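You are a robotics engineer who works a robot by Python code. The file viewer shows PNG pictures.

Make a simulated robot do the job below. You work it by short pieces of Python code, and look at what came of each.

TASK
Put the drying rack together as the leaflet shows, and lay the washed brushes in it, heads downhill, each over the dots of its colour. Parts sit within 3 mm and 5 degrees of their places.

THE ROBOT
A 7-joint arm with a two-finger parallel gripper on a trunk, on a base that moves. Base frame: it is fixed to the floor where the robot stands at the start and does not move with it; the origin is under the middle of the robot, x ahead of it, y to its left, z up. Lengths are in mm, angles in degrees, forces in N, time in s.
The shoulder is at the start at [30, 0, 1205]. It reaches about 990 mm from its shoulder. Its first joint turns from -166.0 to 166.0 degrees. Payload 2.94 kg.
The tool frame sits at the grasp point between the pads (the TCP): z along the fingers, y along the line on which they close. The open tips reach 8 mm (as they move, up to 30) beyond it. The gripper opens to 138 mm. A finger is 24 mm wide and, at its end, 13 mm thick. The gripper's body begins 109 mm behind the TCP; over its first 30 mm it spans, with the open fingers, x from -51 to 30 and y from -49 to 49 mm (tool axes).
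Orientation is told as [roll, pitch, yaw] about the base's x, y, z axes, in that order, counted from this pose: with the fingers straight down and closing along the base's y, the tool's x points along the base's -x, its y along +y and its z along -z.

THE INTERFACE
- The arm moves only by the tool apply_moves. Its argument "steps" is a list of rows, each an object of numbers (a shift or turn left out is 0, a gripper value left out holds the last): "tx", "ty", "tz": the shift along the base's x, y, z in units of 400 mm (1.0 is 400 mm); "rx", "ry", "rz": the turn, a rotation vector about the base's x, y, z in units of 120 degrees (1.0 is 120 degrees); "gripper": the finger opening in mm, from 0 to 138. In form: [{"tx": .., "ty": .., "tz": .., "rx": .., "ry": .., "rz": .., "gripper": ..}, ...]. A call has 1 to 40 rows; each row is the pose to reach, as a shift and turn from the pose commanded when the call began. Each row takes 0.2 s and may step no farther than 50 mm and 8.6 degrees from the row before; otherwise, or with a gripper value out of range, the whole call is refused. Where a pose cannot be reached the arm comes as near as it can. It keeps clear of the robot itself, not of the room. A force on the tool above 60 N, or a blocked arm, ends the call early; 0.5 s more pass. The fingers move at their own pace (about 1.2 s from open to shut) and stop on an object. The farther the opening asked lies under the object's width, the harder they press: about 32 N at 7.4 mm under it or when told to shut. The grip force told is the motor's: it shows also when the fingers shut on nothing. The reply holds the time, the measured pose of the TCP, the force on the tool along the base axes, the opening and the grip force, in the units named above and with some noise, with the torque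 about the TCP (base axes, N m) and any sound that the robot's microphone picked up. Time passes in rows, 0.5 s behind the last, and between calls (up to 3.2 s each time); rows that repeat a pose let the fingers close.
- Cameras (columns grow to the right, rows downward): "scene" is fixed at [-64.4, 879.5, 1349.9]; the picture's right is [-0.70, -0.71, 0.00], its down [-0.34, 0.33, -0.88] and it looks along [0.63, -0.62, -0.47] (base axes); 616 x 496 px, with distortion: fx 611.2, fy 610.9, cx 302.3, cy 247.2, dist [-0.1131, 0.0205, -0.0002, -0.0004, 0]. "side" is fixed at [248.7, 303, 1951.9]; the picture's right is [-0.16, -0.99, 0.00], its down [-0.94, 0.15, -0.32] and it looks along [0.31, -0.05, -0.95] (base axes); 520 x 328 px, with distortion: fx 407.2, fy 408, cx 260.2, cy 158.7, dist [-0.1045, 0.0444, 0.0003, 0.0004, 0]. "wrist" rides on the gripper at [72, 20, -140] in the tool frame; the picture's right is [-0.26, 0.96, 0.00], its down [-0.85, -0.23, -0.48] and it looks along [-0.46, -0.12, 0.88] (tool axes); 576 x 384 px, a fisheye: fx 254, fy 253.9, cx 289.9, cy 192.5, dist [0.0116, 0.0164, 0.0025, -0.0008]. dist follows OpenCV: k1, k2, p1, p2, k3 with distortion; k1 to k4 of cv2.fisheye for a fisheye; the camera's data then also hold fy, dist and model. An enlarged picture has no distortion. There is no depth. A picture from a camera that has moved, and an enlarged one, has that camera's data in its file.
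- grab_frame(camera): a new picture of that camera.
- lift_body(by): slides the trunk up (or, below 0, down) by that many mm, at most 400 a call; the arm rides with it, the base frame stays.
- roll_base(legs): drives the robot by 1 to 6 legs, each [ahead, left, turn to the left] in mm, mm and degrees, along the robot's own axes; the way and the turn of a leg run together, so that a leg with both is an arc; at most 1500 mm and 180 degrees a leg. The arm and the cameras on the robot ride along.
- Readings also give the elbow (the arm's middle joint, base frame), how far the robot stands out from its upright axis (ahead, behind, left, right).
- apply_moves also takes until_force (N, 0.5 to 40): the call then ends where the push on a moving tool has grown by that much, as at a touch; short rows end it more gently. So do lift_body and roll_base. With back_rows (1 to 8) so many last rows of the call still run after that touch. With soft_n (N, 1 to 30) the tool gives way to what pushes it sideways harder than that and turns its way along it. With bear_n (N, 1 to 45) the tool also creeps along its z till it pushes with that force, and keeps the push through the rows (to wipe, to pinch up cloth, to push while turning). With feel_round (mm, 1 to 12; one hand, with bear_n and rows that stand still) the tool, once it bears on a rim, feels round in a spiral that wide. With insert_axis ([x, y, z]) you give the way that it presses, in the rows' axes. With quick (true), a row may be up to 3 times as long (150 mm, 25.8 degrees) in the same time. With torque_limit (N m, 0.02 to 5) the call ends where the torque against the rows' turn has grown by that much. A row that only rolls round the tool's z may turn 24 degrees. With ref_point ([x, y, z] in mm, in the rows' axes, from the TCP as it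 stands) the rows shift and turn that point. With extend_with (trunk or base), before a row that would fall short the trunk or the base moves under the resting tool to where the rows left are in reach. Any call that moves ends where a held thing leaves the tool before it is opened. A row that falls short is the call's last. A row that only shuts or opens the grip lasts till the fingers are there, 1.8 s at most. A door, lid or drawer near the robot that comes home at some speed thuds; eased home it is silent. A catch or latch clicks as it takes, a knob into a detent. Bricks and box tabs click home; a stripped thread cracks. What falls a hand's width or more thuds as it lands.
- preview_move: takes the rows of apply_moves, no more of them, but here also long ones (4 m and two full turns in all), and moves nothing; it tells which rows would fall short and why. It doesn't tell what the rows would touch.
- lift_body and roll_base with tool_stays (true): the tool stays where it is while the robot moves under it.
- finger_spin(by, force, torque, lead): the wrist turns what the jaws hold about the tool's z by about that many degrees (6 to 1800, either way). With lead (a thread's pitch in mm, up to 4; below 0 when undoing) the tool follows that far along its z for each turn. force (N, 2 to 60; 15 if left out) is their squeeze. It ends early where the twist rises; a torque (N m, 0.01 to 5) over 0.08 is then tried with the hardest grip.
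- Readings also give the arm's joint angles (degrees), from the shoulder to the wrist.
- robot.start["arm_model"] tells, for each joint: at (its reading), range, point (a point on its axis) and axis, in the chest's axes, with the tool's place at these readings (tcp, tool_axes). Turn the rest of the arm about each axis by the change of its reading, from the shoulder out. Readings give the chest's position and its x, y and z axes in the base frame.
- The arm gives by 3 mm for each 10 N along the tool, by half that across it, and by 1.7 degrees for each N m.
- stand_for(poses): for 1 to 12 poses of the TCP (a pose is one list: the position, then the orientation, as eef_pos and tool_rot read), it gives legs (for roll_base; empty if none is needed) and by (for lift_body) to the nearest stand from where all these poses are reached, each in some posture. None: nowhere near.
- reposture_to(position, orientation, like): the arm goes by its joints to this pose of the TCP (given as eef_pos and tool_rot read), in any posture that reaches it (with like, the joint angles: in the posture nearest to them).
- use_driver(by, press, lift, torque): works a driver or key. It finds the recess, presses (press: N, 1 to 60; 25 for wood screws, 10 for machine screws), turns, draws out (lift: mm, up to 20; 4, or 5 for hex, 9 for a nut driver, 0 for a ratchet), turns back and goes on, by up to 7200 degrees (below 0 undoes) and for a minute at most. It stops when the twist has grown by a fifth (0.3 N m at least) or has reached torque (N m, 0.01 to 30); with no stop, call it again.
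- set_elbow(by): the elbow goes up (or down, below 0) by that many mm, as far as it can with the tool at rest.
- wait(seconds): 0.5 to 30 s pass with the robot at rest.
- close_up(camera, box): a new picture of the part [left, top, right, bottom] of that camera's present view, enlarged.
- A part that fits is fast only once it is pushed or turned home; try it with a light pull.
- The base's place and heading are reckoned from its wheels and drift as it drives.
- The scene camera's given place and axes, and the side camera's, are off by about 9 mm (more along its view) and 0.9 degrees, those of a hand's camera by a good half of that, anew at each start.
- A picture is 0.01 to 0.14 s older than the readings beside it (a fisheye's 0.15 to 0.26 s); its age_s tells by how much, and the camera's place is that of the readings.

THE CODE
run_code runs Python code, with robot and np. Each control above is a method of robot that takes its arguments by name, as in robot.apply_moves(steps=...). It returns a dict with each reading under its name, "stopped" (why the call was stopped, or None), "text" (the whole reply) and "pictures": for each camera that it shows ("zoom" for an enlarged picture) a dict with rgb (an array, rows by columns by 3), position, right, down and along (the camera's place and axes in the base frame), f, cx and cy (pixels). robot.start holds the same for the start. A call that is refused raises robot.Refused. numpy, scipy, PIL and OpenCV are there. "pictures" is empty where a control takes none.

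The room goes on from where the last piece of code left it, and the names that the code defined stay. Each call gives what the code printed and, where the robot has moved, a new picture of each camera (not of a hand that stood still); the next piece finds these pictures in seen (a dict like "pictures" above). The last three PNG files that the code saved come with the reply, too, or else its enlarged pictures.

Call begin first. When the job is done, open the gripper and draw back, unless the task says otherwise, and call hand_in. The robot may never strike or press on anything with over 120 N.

Request:
begin()

```text
The code runs in /workdir/runs/start0.
time: 0.0
eef_pos: [337.5, 264.8, 1160.0]
tool_rot: [-0.1, 0.0, 0.1]
contact_force: [0.4, -0.3, 0.4]
ft_torque: [0.05, -0.02, 0.03]
grip_width: 138.2
gripper_force: 0.0
joint angles: [-38.1, 7.0, 2.8, 109.5, -0.4, 63.5, 41.0]
elbow: [90.1, 48.1, 1556.6]
trunk travel left (down, up): [-425.0, 29.0]
robot x, y, heading: [0.4, -0.9, 0.2]
stands out: [389.0, 283.0, 358.0, 283.0]
chest position: [0.4, -0.6, 1204.3]
chest axes: [[1.0, 0.0, 0.0], [0.0, 1.0, 0.0], [0.0, 0.0, 1.0]]
at 0 s; pictures: scene, wrist, side
```

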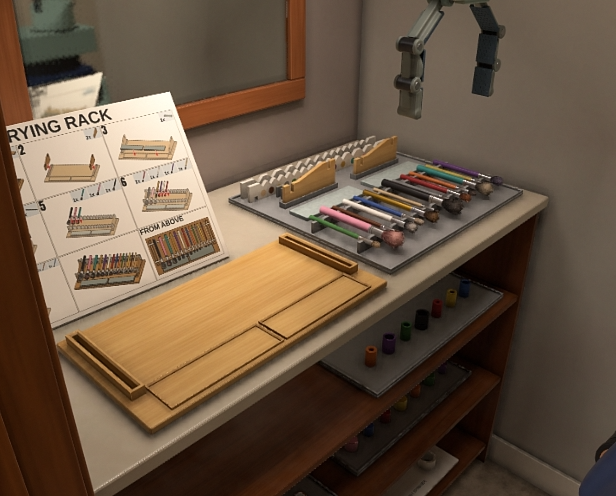

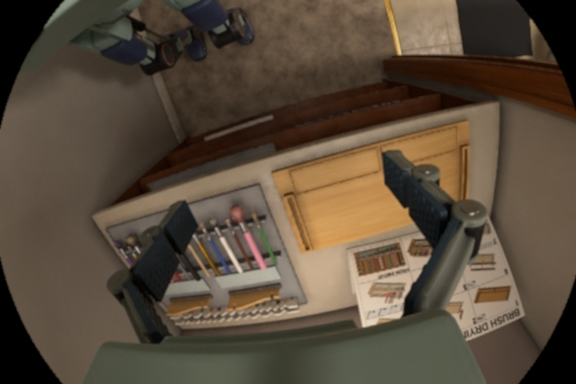

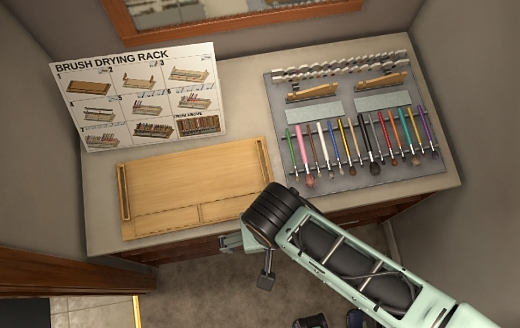

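```python
from PIL import Image
import cv2, json
print({k:v for k,v in robot.start.items() if k not in('pictures',)})
def save(p,name,s=1):
    im=Image.fromarray(p['rgb'] if isinstance(p,dict) else p)
    if s!=1: im=im.resize((int(im.width*s),int(im.height*s)),Image.LANCZOS)
    im.save(name)
r=robot.close_up(camera='side',box=[45,35,235,160]); save(r['pictures']['zoom'],'a.png'); print({k:v for k,v in r['pictures']['zoom'].items() if k!='rgb'}, r['pictures']['zoom']['rgb'].shape)
r=robot.close_up(camera='side',box=[255,35,455,205]); save(r['pictures']['zoom'],'b.png')
r=robot.close_up(camera='scene',box=[0,85,240,330]); save(r['pictures']['zoom'],'c.png')
```

```text
{'stopped': None, 'text': 'time: 0.0\neef_pos: [337.5, 264.8, 1160.0]\ntool_rot: [-0.1, 0.0, 0.1]\ncontact_force: [0.4, -0.3, 0.4]\nft_torque: [0.05, -0.02, 0.03]\ngrip_width: 138.2\ngripper_force: 0.0\njoint angles: [-38.1, 7.0, 2.8, 109.5, -0.4, 63.5, 41.0]\nelbow: [90.1, 48.1, 1556.6]\ntrunk travel left (down, up): [-425.0, 29.0]\nrobot x, y, heading: [0.4, -0.9, 0.2]\nstands out: [389.0, 283.0, 358.0, 283.0]\nchest position: [0.4, -0.6, 1204.3]\nchest axes: [[1.0, 0.0, 0.0], [0.0, 1.0, 0.0], [0.0, 0.0, 1.0]]', 'time': 0.0, 'eef_pos': [337.5, 264.8, 1160.0], 'tool_rot': [-0.1, 0.0, 0.1], 'contact_force': [0.4, -0.3, 0.4], 'ft_torque': [0.05, -0.02, 0.03], 'grip_width': 138.2, 'gripper_force': 0.0, 'joint angles': [-38.1, 7.0, 2.8, 109.5, -0.4, 63.5, 41.0], 'elbow': [90.1, 48.1, 1556.6], 'trunk travel left (down, up)': [-425.0, 29.0], 'robot x, y, heading': [0.4, -0.9, 0.2], 'stands out': [389.0, 283.0, 358.0, 283.0], 'chest position': [0.4, -0.6, 1204.3], 'chest axes': [[1.0, 0.0, 0.0], [0.0, 1.0, 0.0], [0.0, 0.0, 1.0]], 'arm_model': {'at': [-38.09, 6.98, 2.79, 109.53, -0.38, 63.51, 41.03], 'range': [[-164.0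, 164.0], [-84.0, 118.0], [-147.0, 147.0], [2.0, 147.0], [-164.0, 164.0], [-115.0, 115.0], [-172.0, 172.0]], 'point': [[30.0, 0.0, -140.0], [30.0, 0.0, 0.0], [40.3, 8.1, 107.2], [90.1, 49.2, 353.2], [177.4, 124.8, 333.8], [338.1, 264.7, 227.7], [338.1, 264.7, 157.7]], 'axis': [[0.0, 0.0, -1.0], [-0.6169, 0.787, 0.0], [0.0956, 0.0749, 0.9926], [-0.6542, 0.7563, 0.0059], [0.6752, 0.5875, -0.4461], [-0.6564, 0.7544, 0.0], [0.0, 0.0, -1.0]], 'slides': [False, False, False, False, False, False, False], 'tcp': [338.0, 264.7, -44.3], 'tool_axes': [[-1.0, 0.0001, 0.0], [0.0001, 1.0, 0.0], [0.0, 0.0, -1.0]]}}
{'position': array([ 248.7,  303. , 1951.9]), 'right': array([-0.1562, -0.9877,  0.    ]), 'down': array([-0.9374,  0.1482, -0.3151]), 'along': array([ 0.3113, -0.0492, -0.9491]), 'f': 1031.0, 'cx': 574.3, 'cy': 323.9, 'age_s': 0.092} (327, 520, 3)
at 0 s; pictures: a.png, b.png, c.png
```

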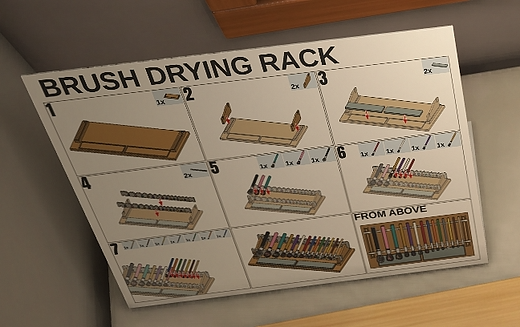

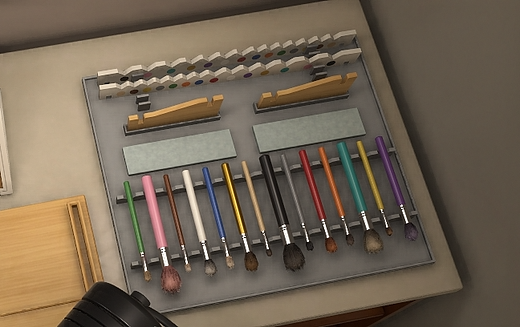

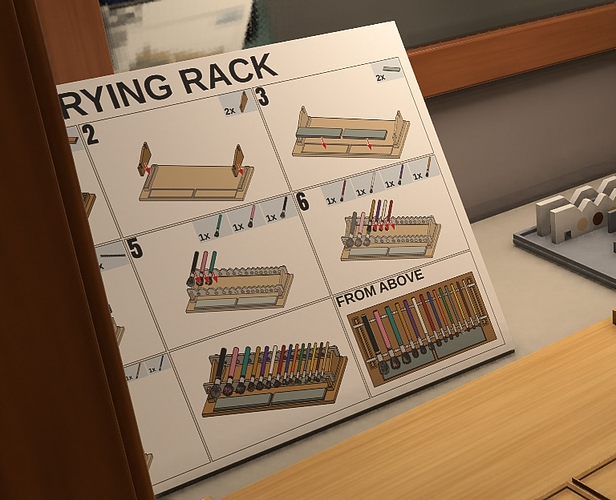

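```python
def cu(cam,box,name=None,s=1):
    r=robot.close_up(camera=cam,box=list(box)); p=r['pictures']['zoom']
    if name: save(p,name,s)
    return p
cu('side',[52,58,140,113],'a.png',2)
cu('side',[130,48,218,103],'b.png',2)
cu('side',[65,95,153,150],'c.png',2)
```

```text
at 0 s; pictures: a.png, b.png, c.png
```

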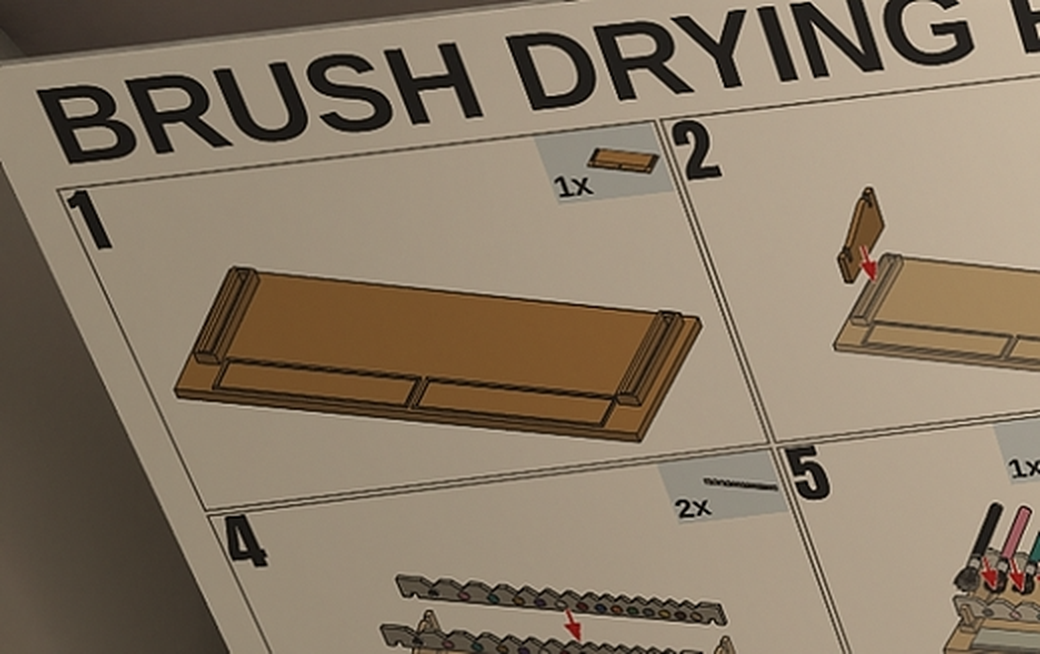

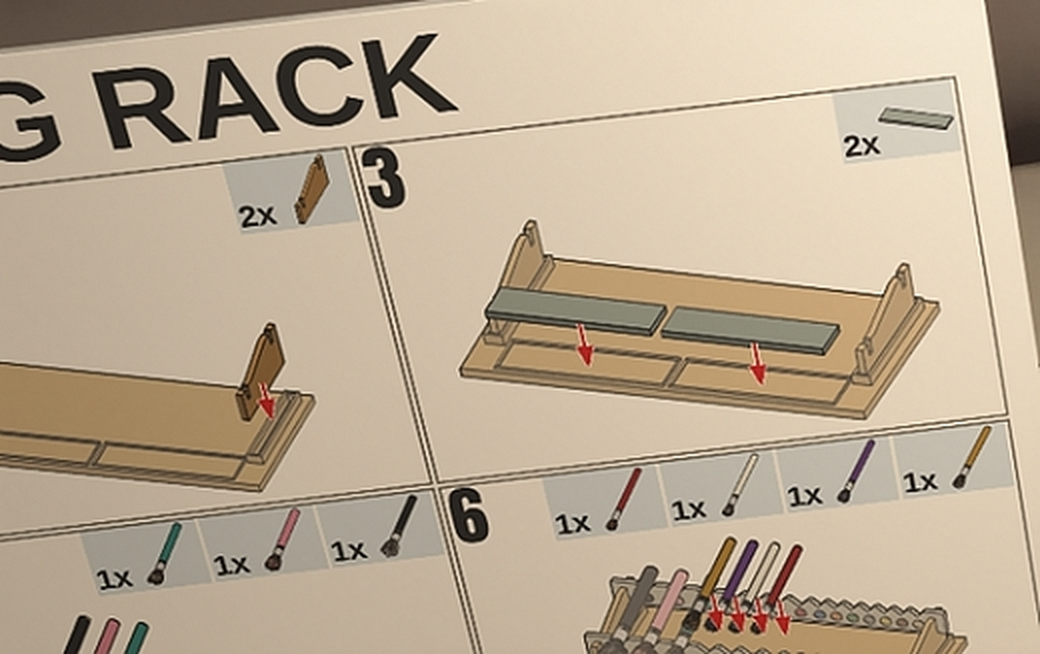

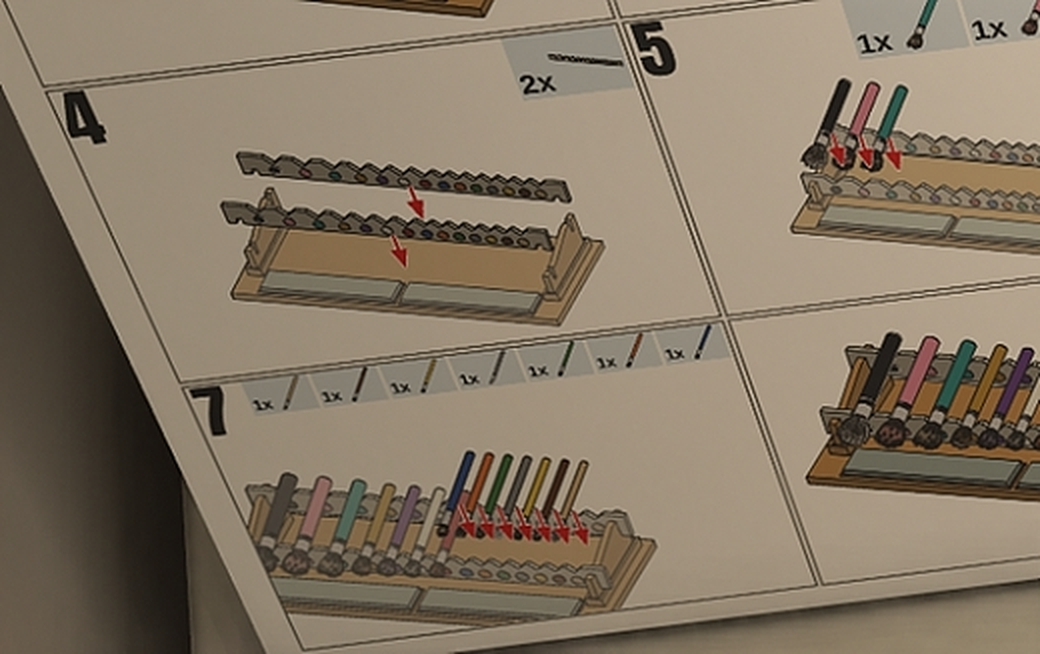

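```python
cu('scene',[20,120,122,202],'a.png',1.7)
cu('scene',[95,100,197,182],'b.png',1.7)
cu('scene',[125,205,227,287],'c.png',1.7)
```

```text
at 0 s; pictures: a.png, b.png, c.png
```

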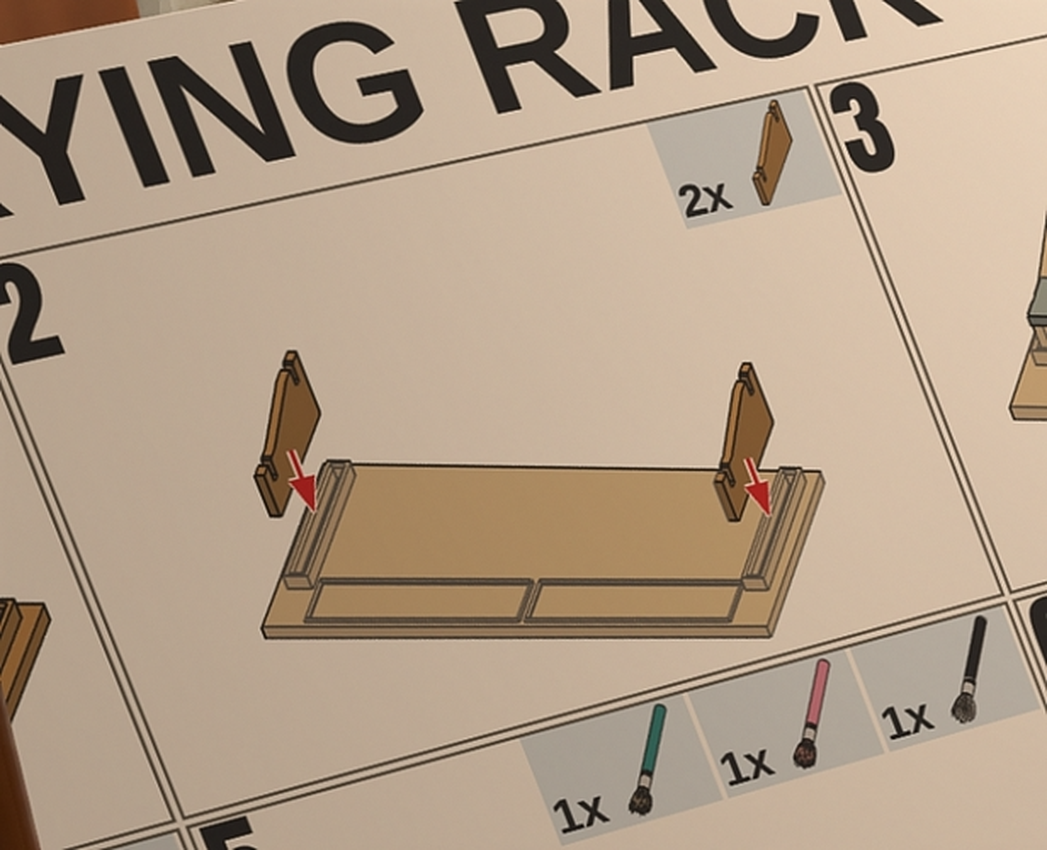

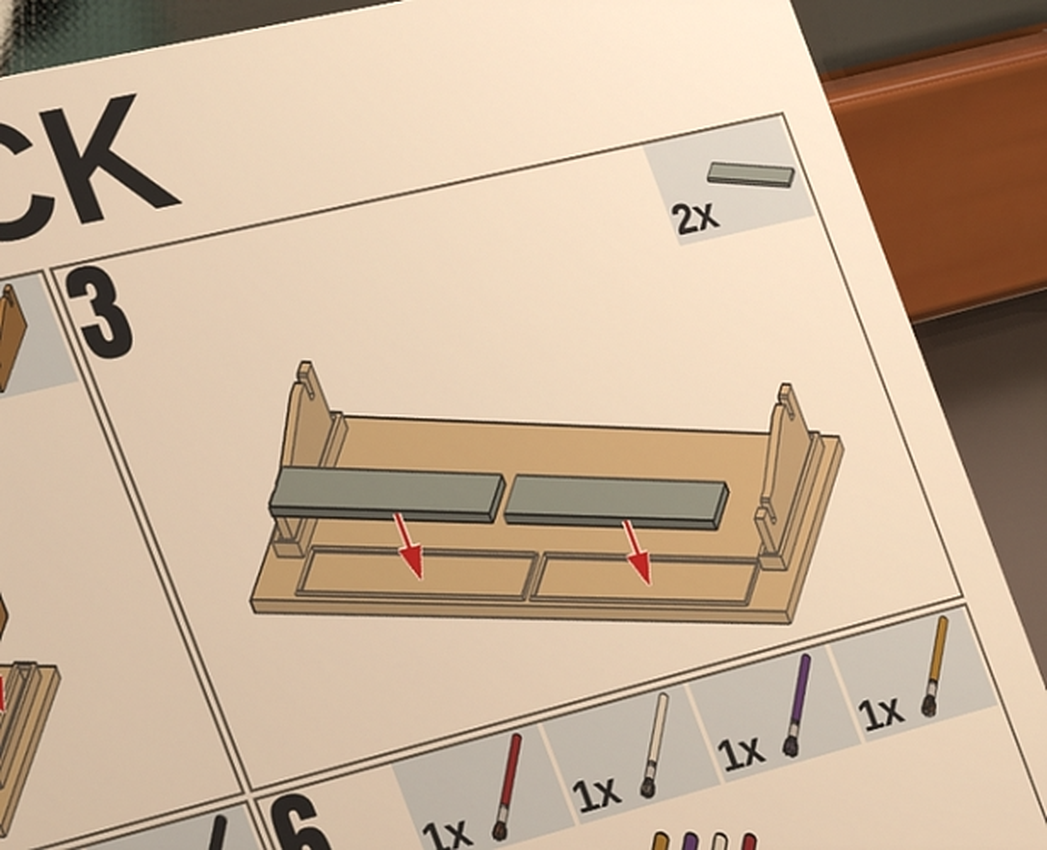

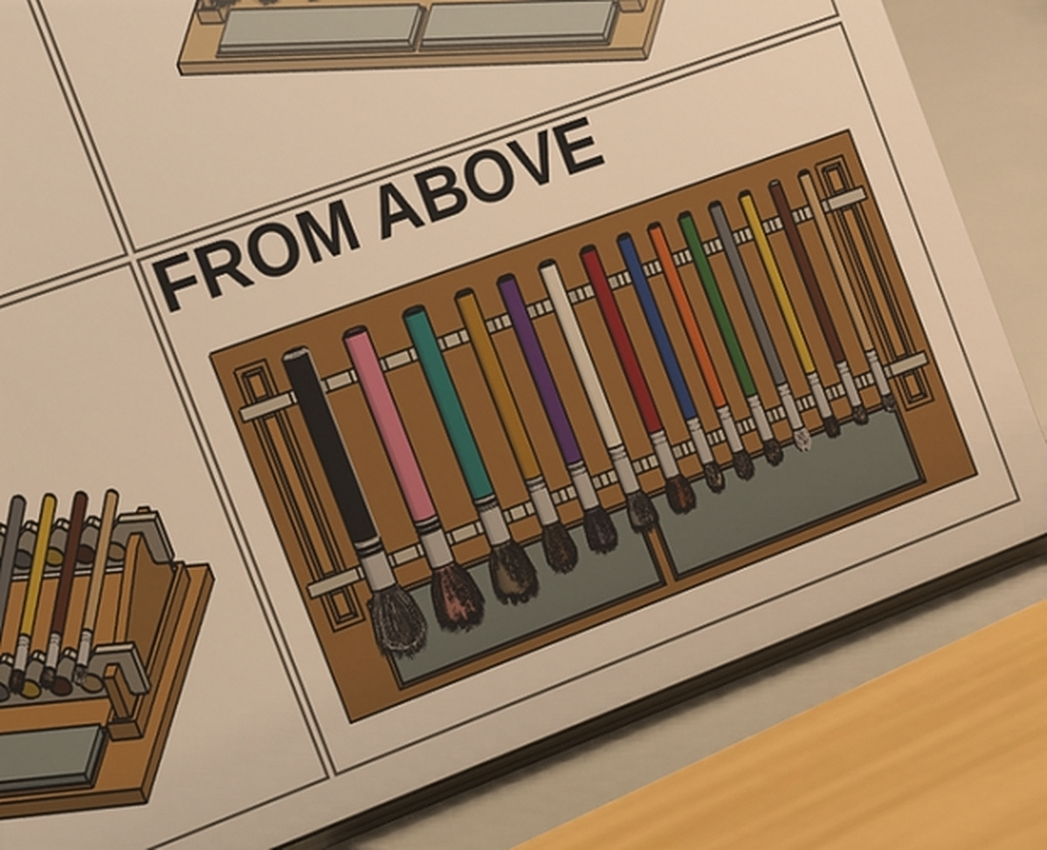

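```python
cu('scene',[60,230,162,312],'a.png',1.7)
cu('scene',[228,135,330,217],'b.png',1.7)
cu('scene',[310,115,412,197],'c.png',1.7)
```

```text
at 0 s; pictures: a.png, b.png, c.png
```

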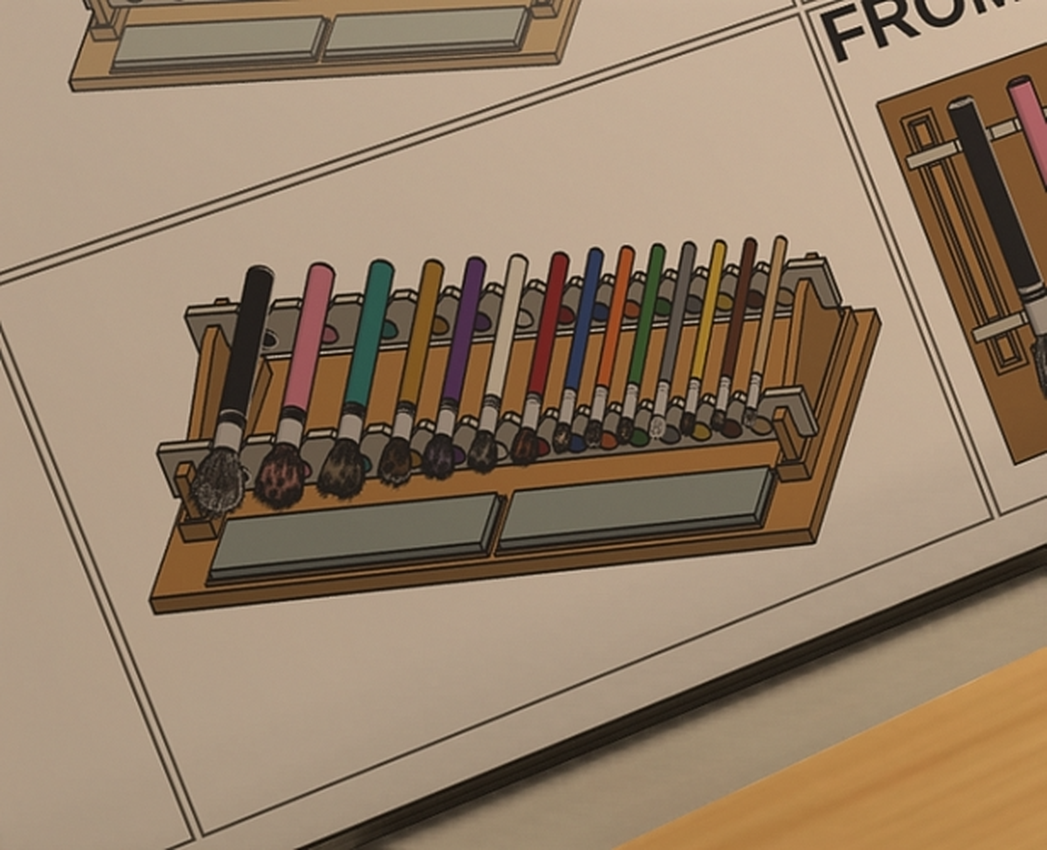

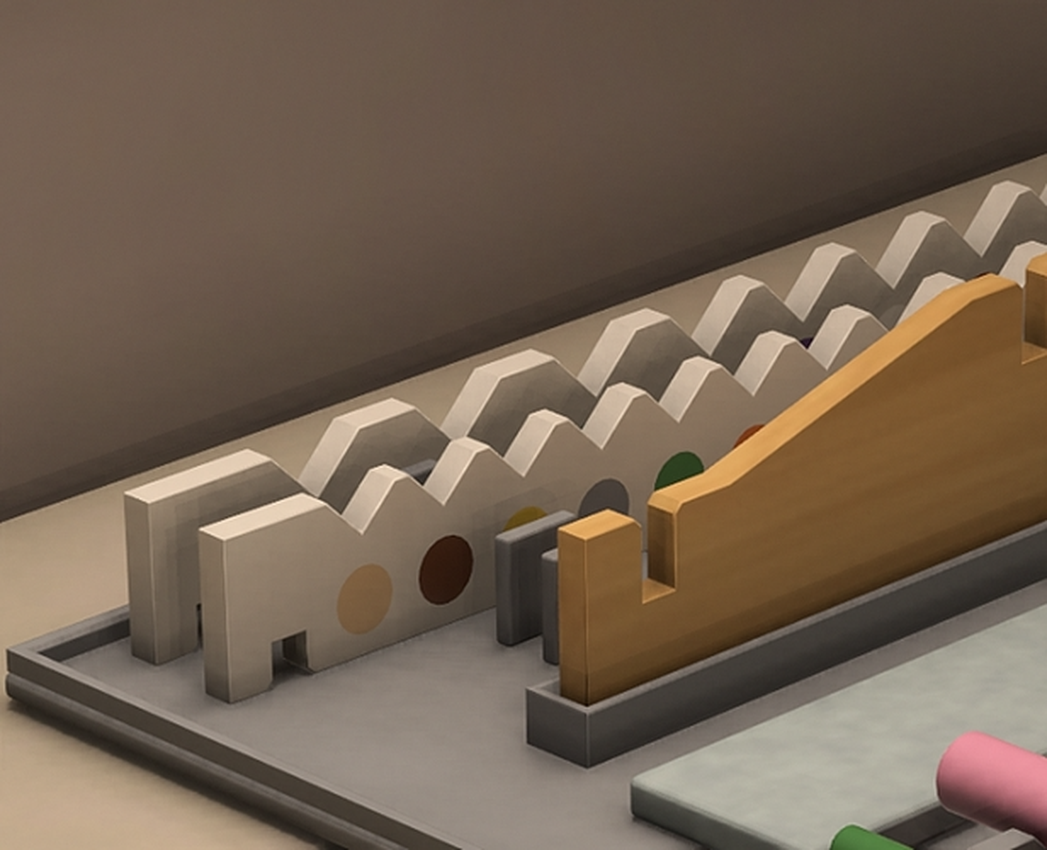

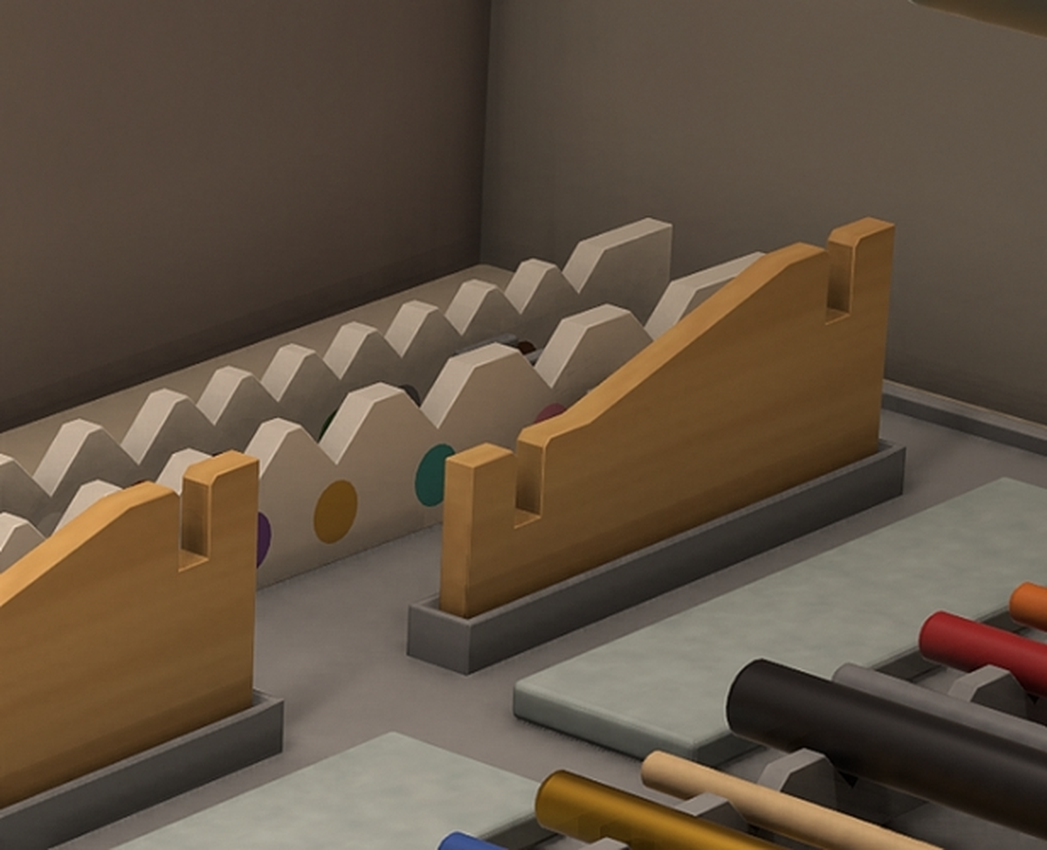

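```python
cu('side',[262,55,350,110],'a.png',2)
cu('side',[335,42,423,97],'b.png',2)
cu('side',[270,90,450,203],'c.png',2)
```

```text
at 0 s; pictures: a.png, b.png, c.png
```

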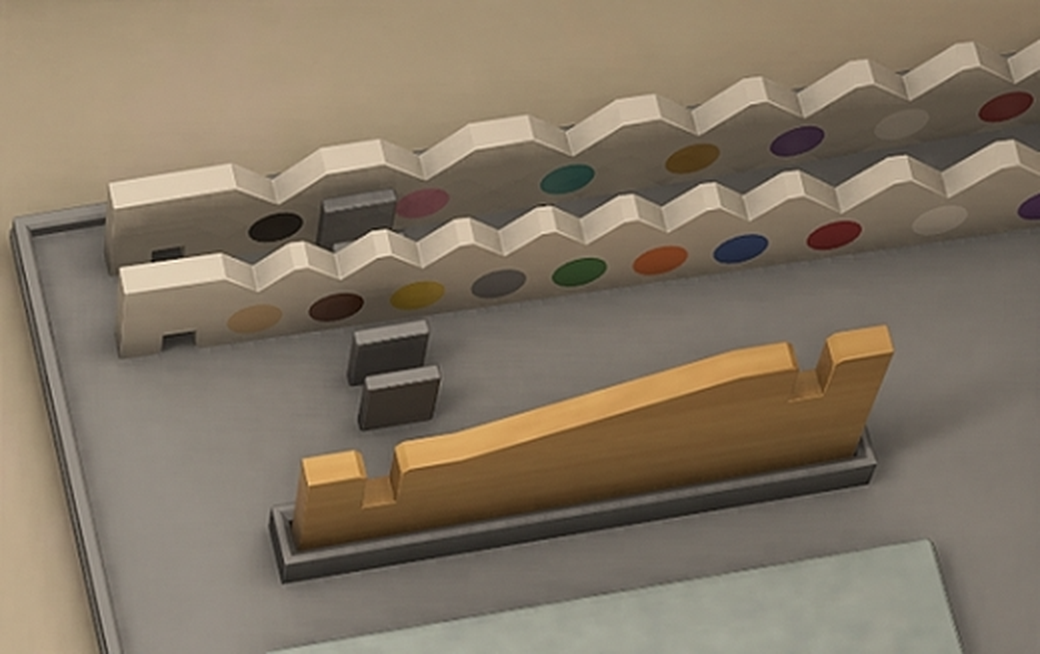

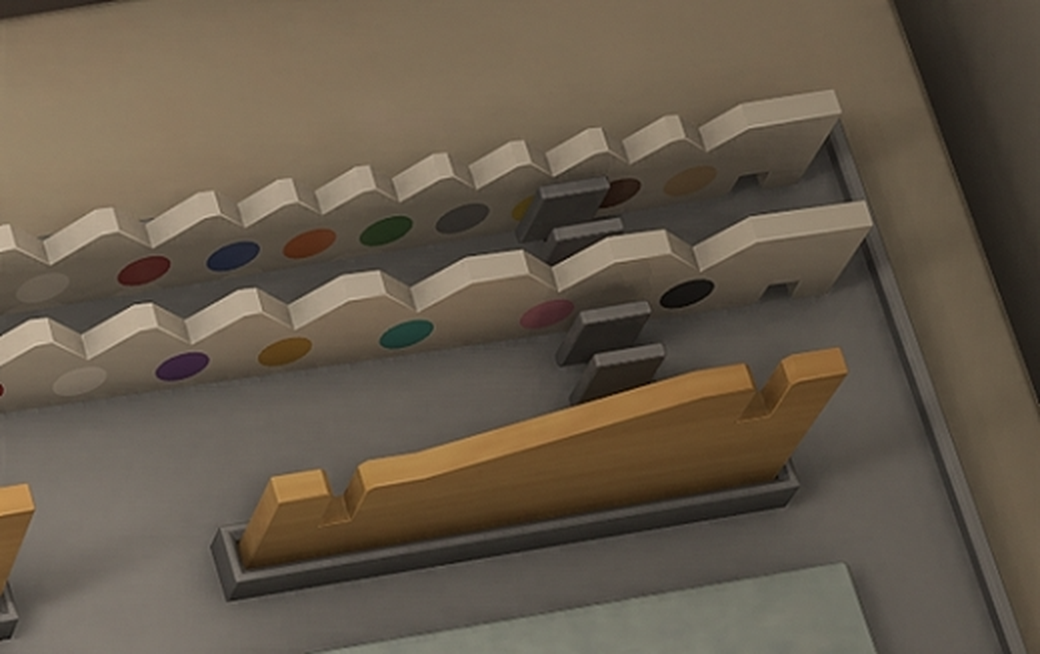

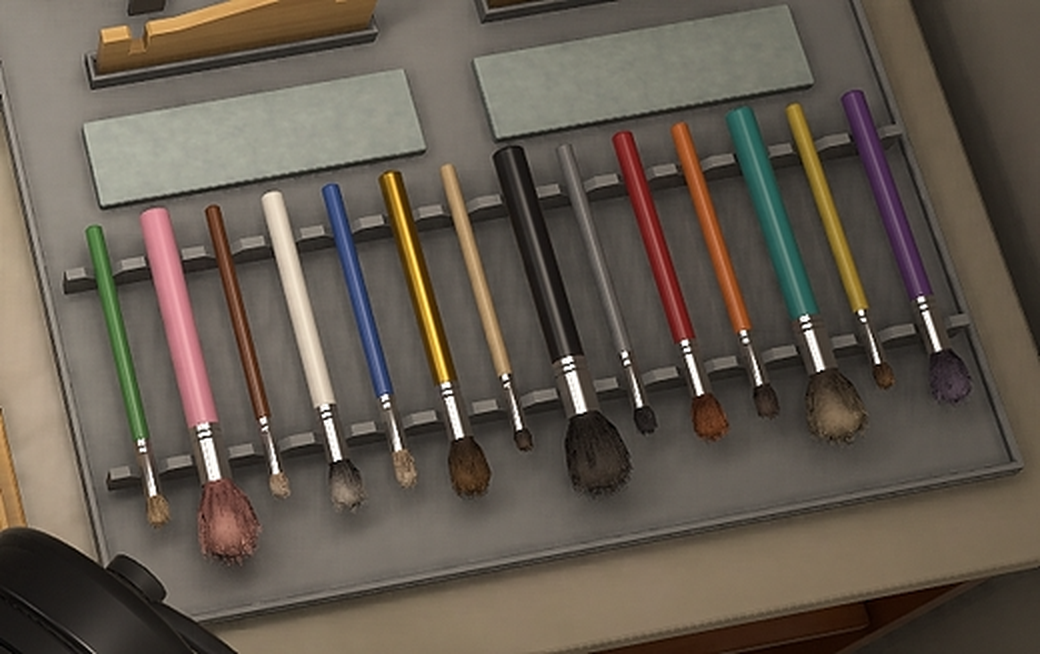

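```python
import time
from scipy.spatial.transform import Rotation as Rot
from scipy.optimize import least_squares
np.set_printoptions(precision=2,suppress=True,linewidth=160)
for k,p in robot.start['pictures'].items():
    print(k,{a:b for a,b in p.items() if a!='rgb'})
def camR(p):
    M=np.array([p['right'],p['down'],p['along']],float)
    u,s,vt=np.linalg.svd(M); return u@vt
def ray_c(p,uv):
    uv=np.array(uv,float).reshape(-1,1,2)
    K=np.array([[p['f'],0,p['cx']],[0,p.get('fy',p['f']),p['cy']],[0,0,1.]])
    if 'dist' in p and p['dist'] is not None:
        d=np.array(p['dist'],float)
        if len(d)==4: xy=cv2.fisheye.undistortPoints(uv,K,d)
        else: xy=cv2.undistortPoints(uv,K,d)
        xy=xy.reshape(-1,2)
    else:
        xy=(uv.reshape(-1,2)-K[:2,2])/np.array([K[0,0],K[1,1]])
    v=np.c_[xy,np.ones(len(xy))]
    return v/np.linalg.norm(v,axis=1)[:,None]
def ray(p,uv): return ray_c(p,uv)@camR(p)
def onz(p,uv,z):
    d=ray(p,uv); o=np.array(p['position'],float)
    return (o+d*((z-o[2])/d[:,2])[:,None]).squeeze()
def proj_c(p,Xc):
    Xc=np.array(Xc,float).reshape(-1,3)
    K=np.array([[p['f'],0,p['cx']],[0,p.get('fy',p['f']),p['cy']],[0,0,1.]])
    if 'dist' in p and p['dist'] is not None:
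        d=np.array(p['dist'],float)
        if len(d)==4:
            r=np.hypot(Xc[:,0],Xc[:,1]); th=np.arctan2(r,Xc[:,2])
            td=th*(1+d[0]*th**2+d[1]*th**4+d[2]*th**6+d[3]*th**8)
            xy=Xc[:,:2]*(td/np.maximum(r,1e-9))[:,None]
            return xy*np.array([K[0,0],K[1,1]])+K[:2,2]
        return cv2.projectPoints(Xc,np.zeros(3),np.zeros(3),K,d)[0].reshape(-1,2)
    return Xc[:,:2]/Xc[:,2:]*np.array([K[0,0],K[1,1]])+K[:2,2]
def proj(p,X):
    X=np.array(X,float).reshape(-1,3)
    return proj_c(p,(X-np.array(p['position']))@camR(p).T)
def tri(obs):
    A=np.zeros((3,3));b=np.zeros(3);L=[]
    for p,uv in obs:
        d=ray(p,uv)[0];o=np.array(p['position'],float);M=np.eye(3)-np.outer(d,d);A+=M;b+=M@o;L.append((M,o))
    X=np.linalg.solve(A,b)
    return X,np.array([np.linalg.norm(M@(X-o)) for M,o in L])
S=robot.start['pictures']
pts={'board FL':((151,431),(123,239)),'board BL':((58,345),(115,164)),'tray BL':((229,199),(263,73)),'tray FR':((523,190),(446,171)),'table FR':((549,197),(461,184)),'tray FL':((390,272),(291,200))}
for k,(a,b) in pts.items():
    w=tri([(S['scene'],a),(S['side'],b)]); print(k,w)
```

```text
scene {'position': array([ -64.4,  879.5, 1349.9]), 'right': array([-0.7 , -0.71,  0.  ]), 'down': array([-0.34,  0.33, -0.88]), 'along': array([ 0.63, -0.62, -0.47]), 'f': 611.2, 'cx': 302.3, 'cy': 247.2, 'fy': 610.9, 'dist': array([-0.11,  0.02, -0.  , -0.  ,  0.  ]), 'model': 'radial', 'age_s': 0.098}
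wrist {'position': array([ 266.7,  284.1, 1299.3]), 'right': array([ 0.26,  0.97, -0.  ]), 'down': array([ 0.85, -0.23,  0.48]), 'along': array([ 0.46, -0.12, -0.88]), 'f': 254.0, 'cx': 289.9, 'cy': 192.5, 'fy': 253.9, 'dist': array([ 0.01,  0.02,  0.  , -0.  ]), 'model': 'fisheye', 'age_s': 0.178}
side {'position': array([ 248.7,  303. , 1951.9]), 'right': array([-0.16, -0.99,  0.  ]), 'down': array([-0.94,  0.15, -0.32]), 'along': array([ 0.31, -0.05, -0.95]), 'f': 407.2, 'cx': 260.2, 'cy': 158.7, 'fy': 408.0, 'dist': array([-0.1 ,  0.04,  0.  ,  0.  ,  0.  ]), 'model': 'radial', 'age_s': 0.092}
board FL (array([437.92, 647.92, 831.94]), array([9.77, 9.77]))
board BL (array([657.33, 657.17, 841.62]), array([7.62, 7.62]))
tray BL (array([871.58, 187.02, 852.69]), array([11.47, 11.47]))
tray FR (array([ 471.78, -282.09,  855.1 ]), array([18.62, 18.62]))
table FR (array([ 429.46, -323.09,  839.69]), array([19.39, 19.39]))
tray FL (array([468.01, 172.34, 841.16]), array([14.02, 14.02]))
at 0 s; pictures: none, as the robot has not moved
```

```python
R0=np.diag([-1.,1,-1])
def Rtool(rpy): return Rot.from_euler('xyz',rpy,degrees=True).as_matrix()@R0
def rpy_of(R): return Rot.from_matrix(R@R0.T).as_euler('xyz',degrees=True)
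class St: pass
st=St(); st.p=np.array([337.5,264.8,1160.]); st.R=Rtool([0,0,0]); st.g=138; st.last=robot.start
def brief(r):
    s=f"t={r['time']} pos={r['eef_pos']} rot={r['tool_rot']} F={r['contact_force']} T={r['ft_torque']} w={r['grip_width']} gf={r['gripper_force']} q={r['joint angles']}"
    if r.get('stopped'): s+=' STOPPED: '+str(r['stopped'])
    extra=[l for l in r['text'].split('\n') if l.split(':')[0] not in ('time','eef_pos','tool_rot','contact_force','ft_torque','grip_width','gripper_force','joint angles','elbow','trunk travel left (down, up)','robot x, y, heading','stands out','chest position','chest axes')]
    if extra: s+=' | '+' | '.join(extra)
    return s
def mkrows(wps,step=40,astep=7,g=None,p0=None,R_0=None):
    p0=st.p if p0 is None else p0; R_0=st.R if R_0 is None else R_0
    rows=[];pp=p0;RR=R_0
    for p,R in wps:
        p=np.array(p,float); rv=Rot.from_matrix(R@RR.T).as_rotvec()
        n=max(1,int(np.ceil(max(np.linalg.norm(p-pp)/step,np.degrees(np.linalg.norm(rv))/astep)-1e-6)))
        for i in range(1,n+1):
            q=pp+(p-pp)*i/n; Q=Rot.from_rotvec(rv*i/n).as_matrix()@RR
            d=(q-p0)/400; w=np.degrees(Rot.from_matrix(Q@R_0.T).as_rotvec())/120
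            row=dict(tx=d[0],ty=d[1],tz=d[2],rx=w[0],ry=w[1],rz=w[2]); row={k:float(v) for k,v in row.items()}
            if g is not None: row['gripper']=float(g)
            rows.append(row)
        pp=p;RR=R
    return rows
def sync(r):
    st.p=np.array(r['eef_pos'],float); st.R=Rtool(r['tool_rot']); st.last=r
def go(p=None,rpy=None,g=None,step=40,astep=7,hold=1,v=True,R=None,**kw):
    p=st.p.copy() if p is None else np.array(p,float)
    if R is None: R=st.R if rpy is None else Rtool(rpy)
    rows=mkrows([(p,R)],step,astep,g)
    rows+= [dict(rows[-1]) for _ in range(hold)]
    assert len(rows)<=40,len(rows)
    r=robot.apply_moves(steps=rows,**kw); st.last=r
    if g is not None: st.g=g
    if r.get('stopped') or np.linalg.norm(np.array(r['eef_pos'])-p)>6: 
        sync(r)
    else: st.p=p; st.R=R
    if v: print(brief(r))
    return r
def prev(p,rpy):
    rows=mkrows([(p,Rtool(rpy))],100,20)
    r=robot.preview_move(steps=rows); print(r['text'])
prev([480,0,1100],[0,0,0])
r=go([480,0,1100],[0,0,0])
print(r['text'])
```

```text
every row is in reach
t=2.3 pos=[479.3, 0.3, 1099.3] rot=[0.0, 0.0, 0.1] F=[0.3, 0.6, 0.2] T=[0.01, -0.02, 0.0] w=138.2 gf=0.1 q=[-9.8, 17.6, -11.7, 106.6, 4.3, 56.3, -3.7] | joints allow a turn about the tool's z of: [220.0, -180.0]
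time: 2.3
eef_pos: [479.3, 0.3, 1099.3]
tool_rot: [0.0, 0.0, 0.1]
contact_force: [0.3, 0.6, 0.2]
ft_torque: [0.01, -0.02, 0.0]
grip_width: 138.2
gripper_force: 0.1
joint angles: [-9.8, 17.6, -11.7, 106.6, 4.3, 56.3, -3.7]
elbow: [171.3, 15.1, 1537.8]
joints allow a turn about the tool's z of: [220.0, -180.0]
trunk travel left (down, up): [-425.0, 29.0]
robot x, y, heading: [0.4, -0.9, 0.2]
stands out: [530.0, 283.0, 283.0, 283.0]
chest position: [0.4, -0.7, 1204.3]
chest axes: [[1.0, 0.0, 0.0], [0.0, 1.0, 0.0001], [0.0, -0.0001, 1.0]]
at 2 s; pictures: scene, wrist, side
```

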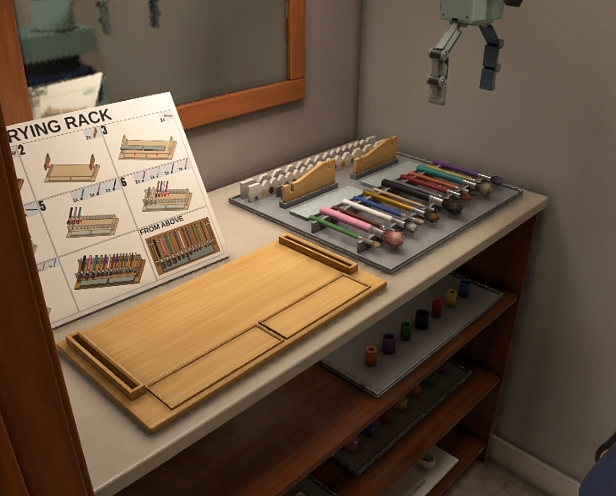

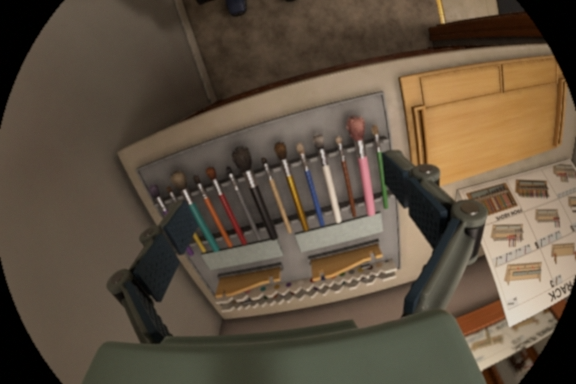

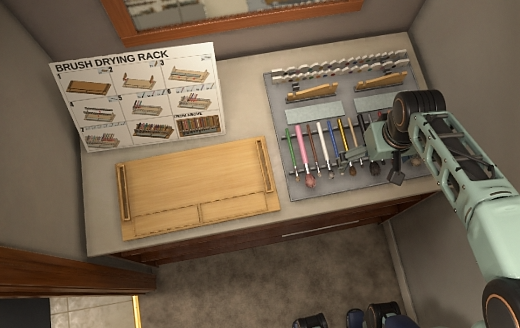

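```python
p=cu('wrist',[190,100,430,260],'a.png',2); print({a:b for a,b in p.items() if a!='rgb'},p['rgb'].shape)
p=cu('wrist',[290,215,410,295],'b.png',2); print({a:b for a,b in p.items() if a!='rgb'},p['rgb'].shape)
print({a:b for a,b in seen['wrist'].items() if a!='rgb'})
p=cu('side',[105,125,295,245],'c.png',2)
np.set_printoptions(precision=5); print(seen['wrist']['right'],seen['wrist']['dist'],p['right']); np.set_printoptions(precision=2)
```

```text
{'position': array([ 406.9,   19.7, 1238.4]), 'right': array([0.26, 0.97, 0.  ]), 'down': array([ 0.85, -0.23,  0.48]), 'along': array([ 0.46, -0.12, -0.88]), 'f': 535.7, 'cx': 231.9, 'cy': 320.4, 'age_s': 0.189} (576, 576, 3)
{'position': array([ 406.9,   19.7, 1238.4]), 'right': array([0.26, 0.97, 0.  ]), 'down': array([ 0.85, -0.23,  0.48]), 'along': array([ 0.46, -0.12, -0.88]), 'f': 1067.5, 'cx': -0.7, 'cy': -5.7, 'age_s': 0.189} (576, 576, 3)
{'position': array([ 406.9,   19.7, 1238.4]), 'right': array([0.26, 0.97, 0.  ]), 'down': array([ 0.85, -0.23,  0.48]), 'along': array([ 0.46, -0.12, -0.88]), 'f': 254.0, 'cx': 289.9, 'cy': 192.5, 'fy': 253.9, 'dist': array([ 0.01,  0.02,  0.  , -0.  ]), 'model': 'fisheye', 'age_s': 0.189}
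[0.2615 0.9652 0.0004] [ 0.0116  0.0164  0.0025 -0.0008] [-0.1562 -0.9877  0.    ]
at 2 s; pictures: a.png, b.png, c.png
```

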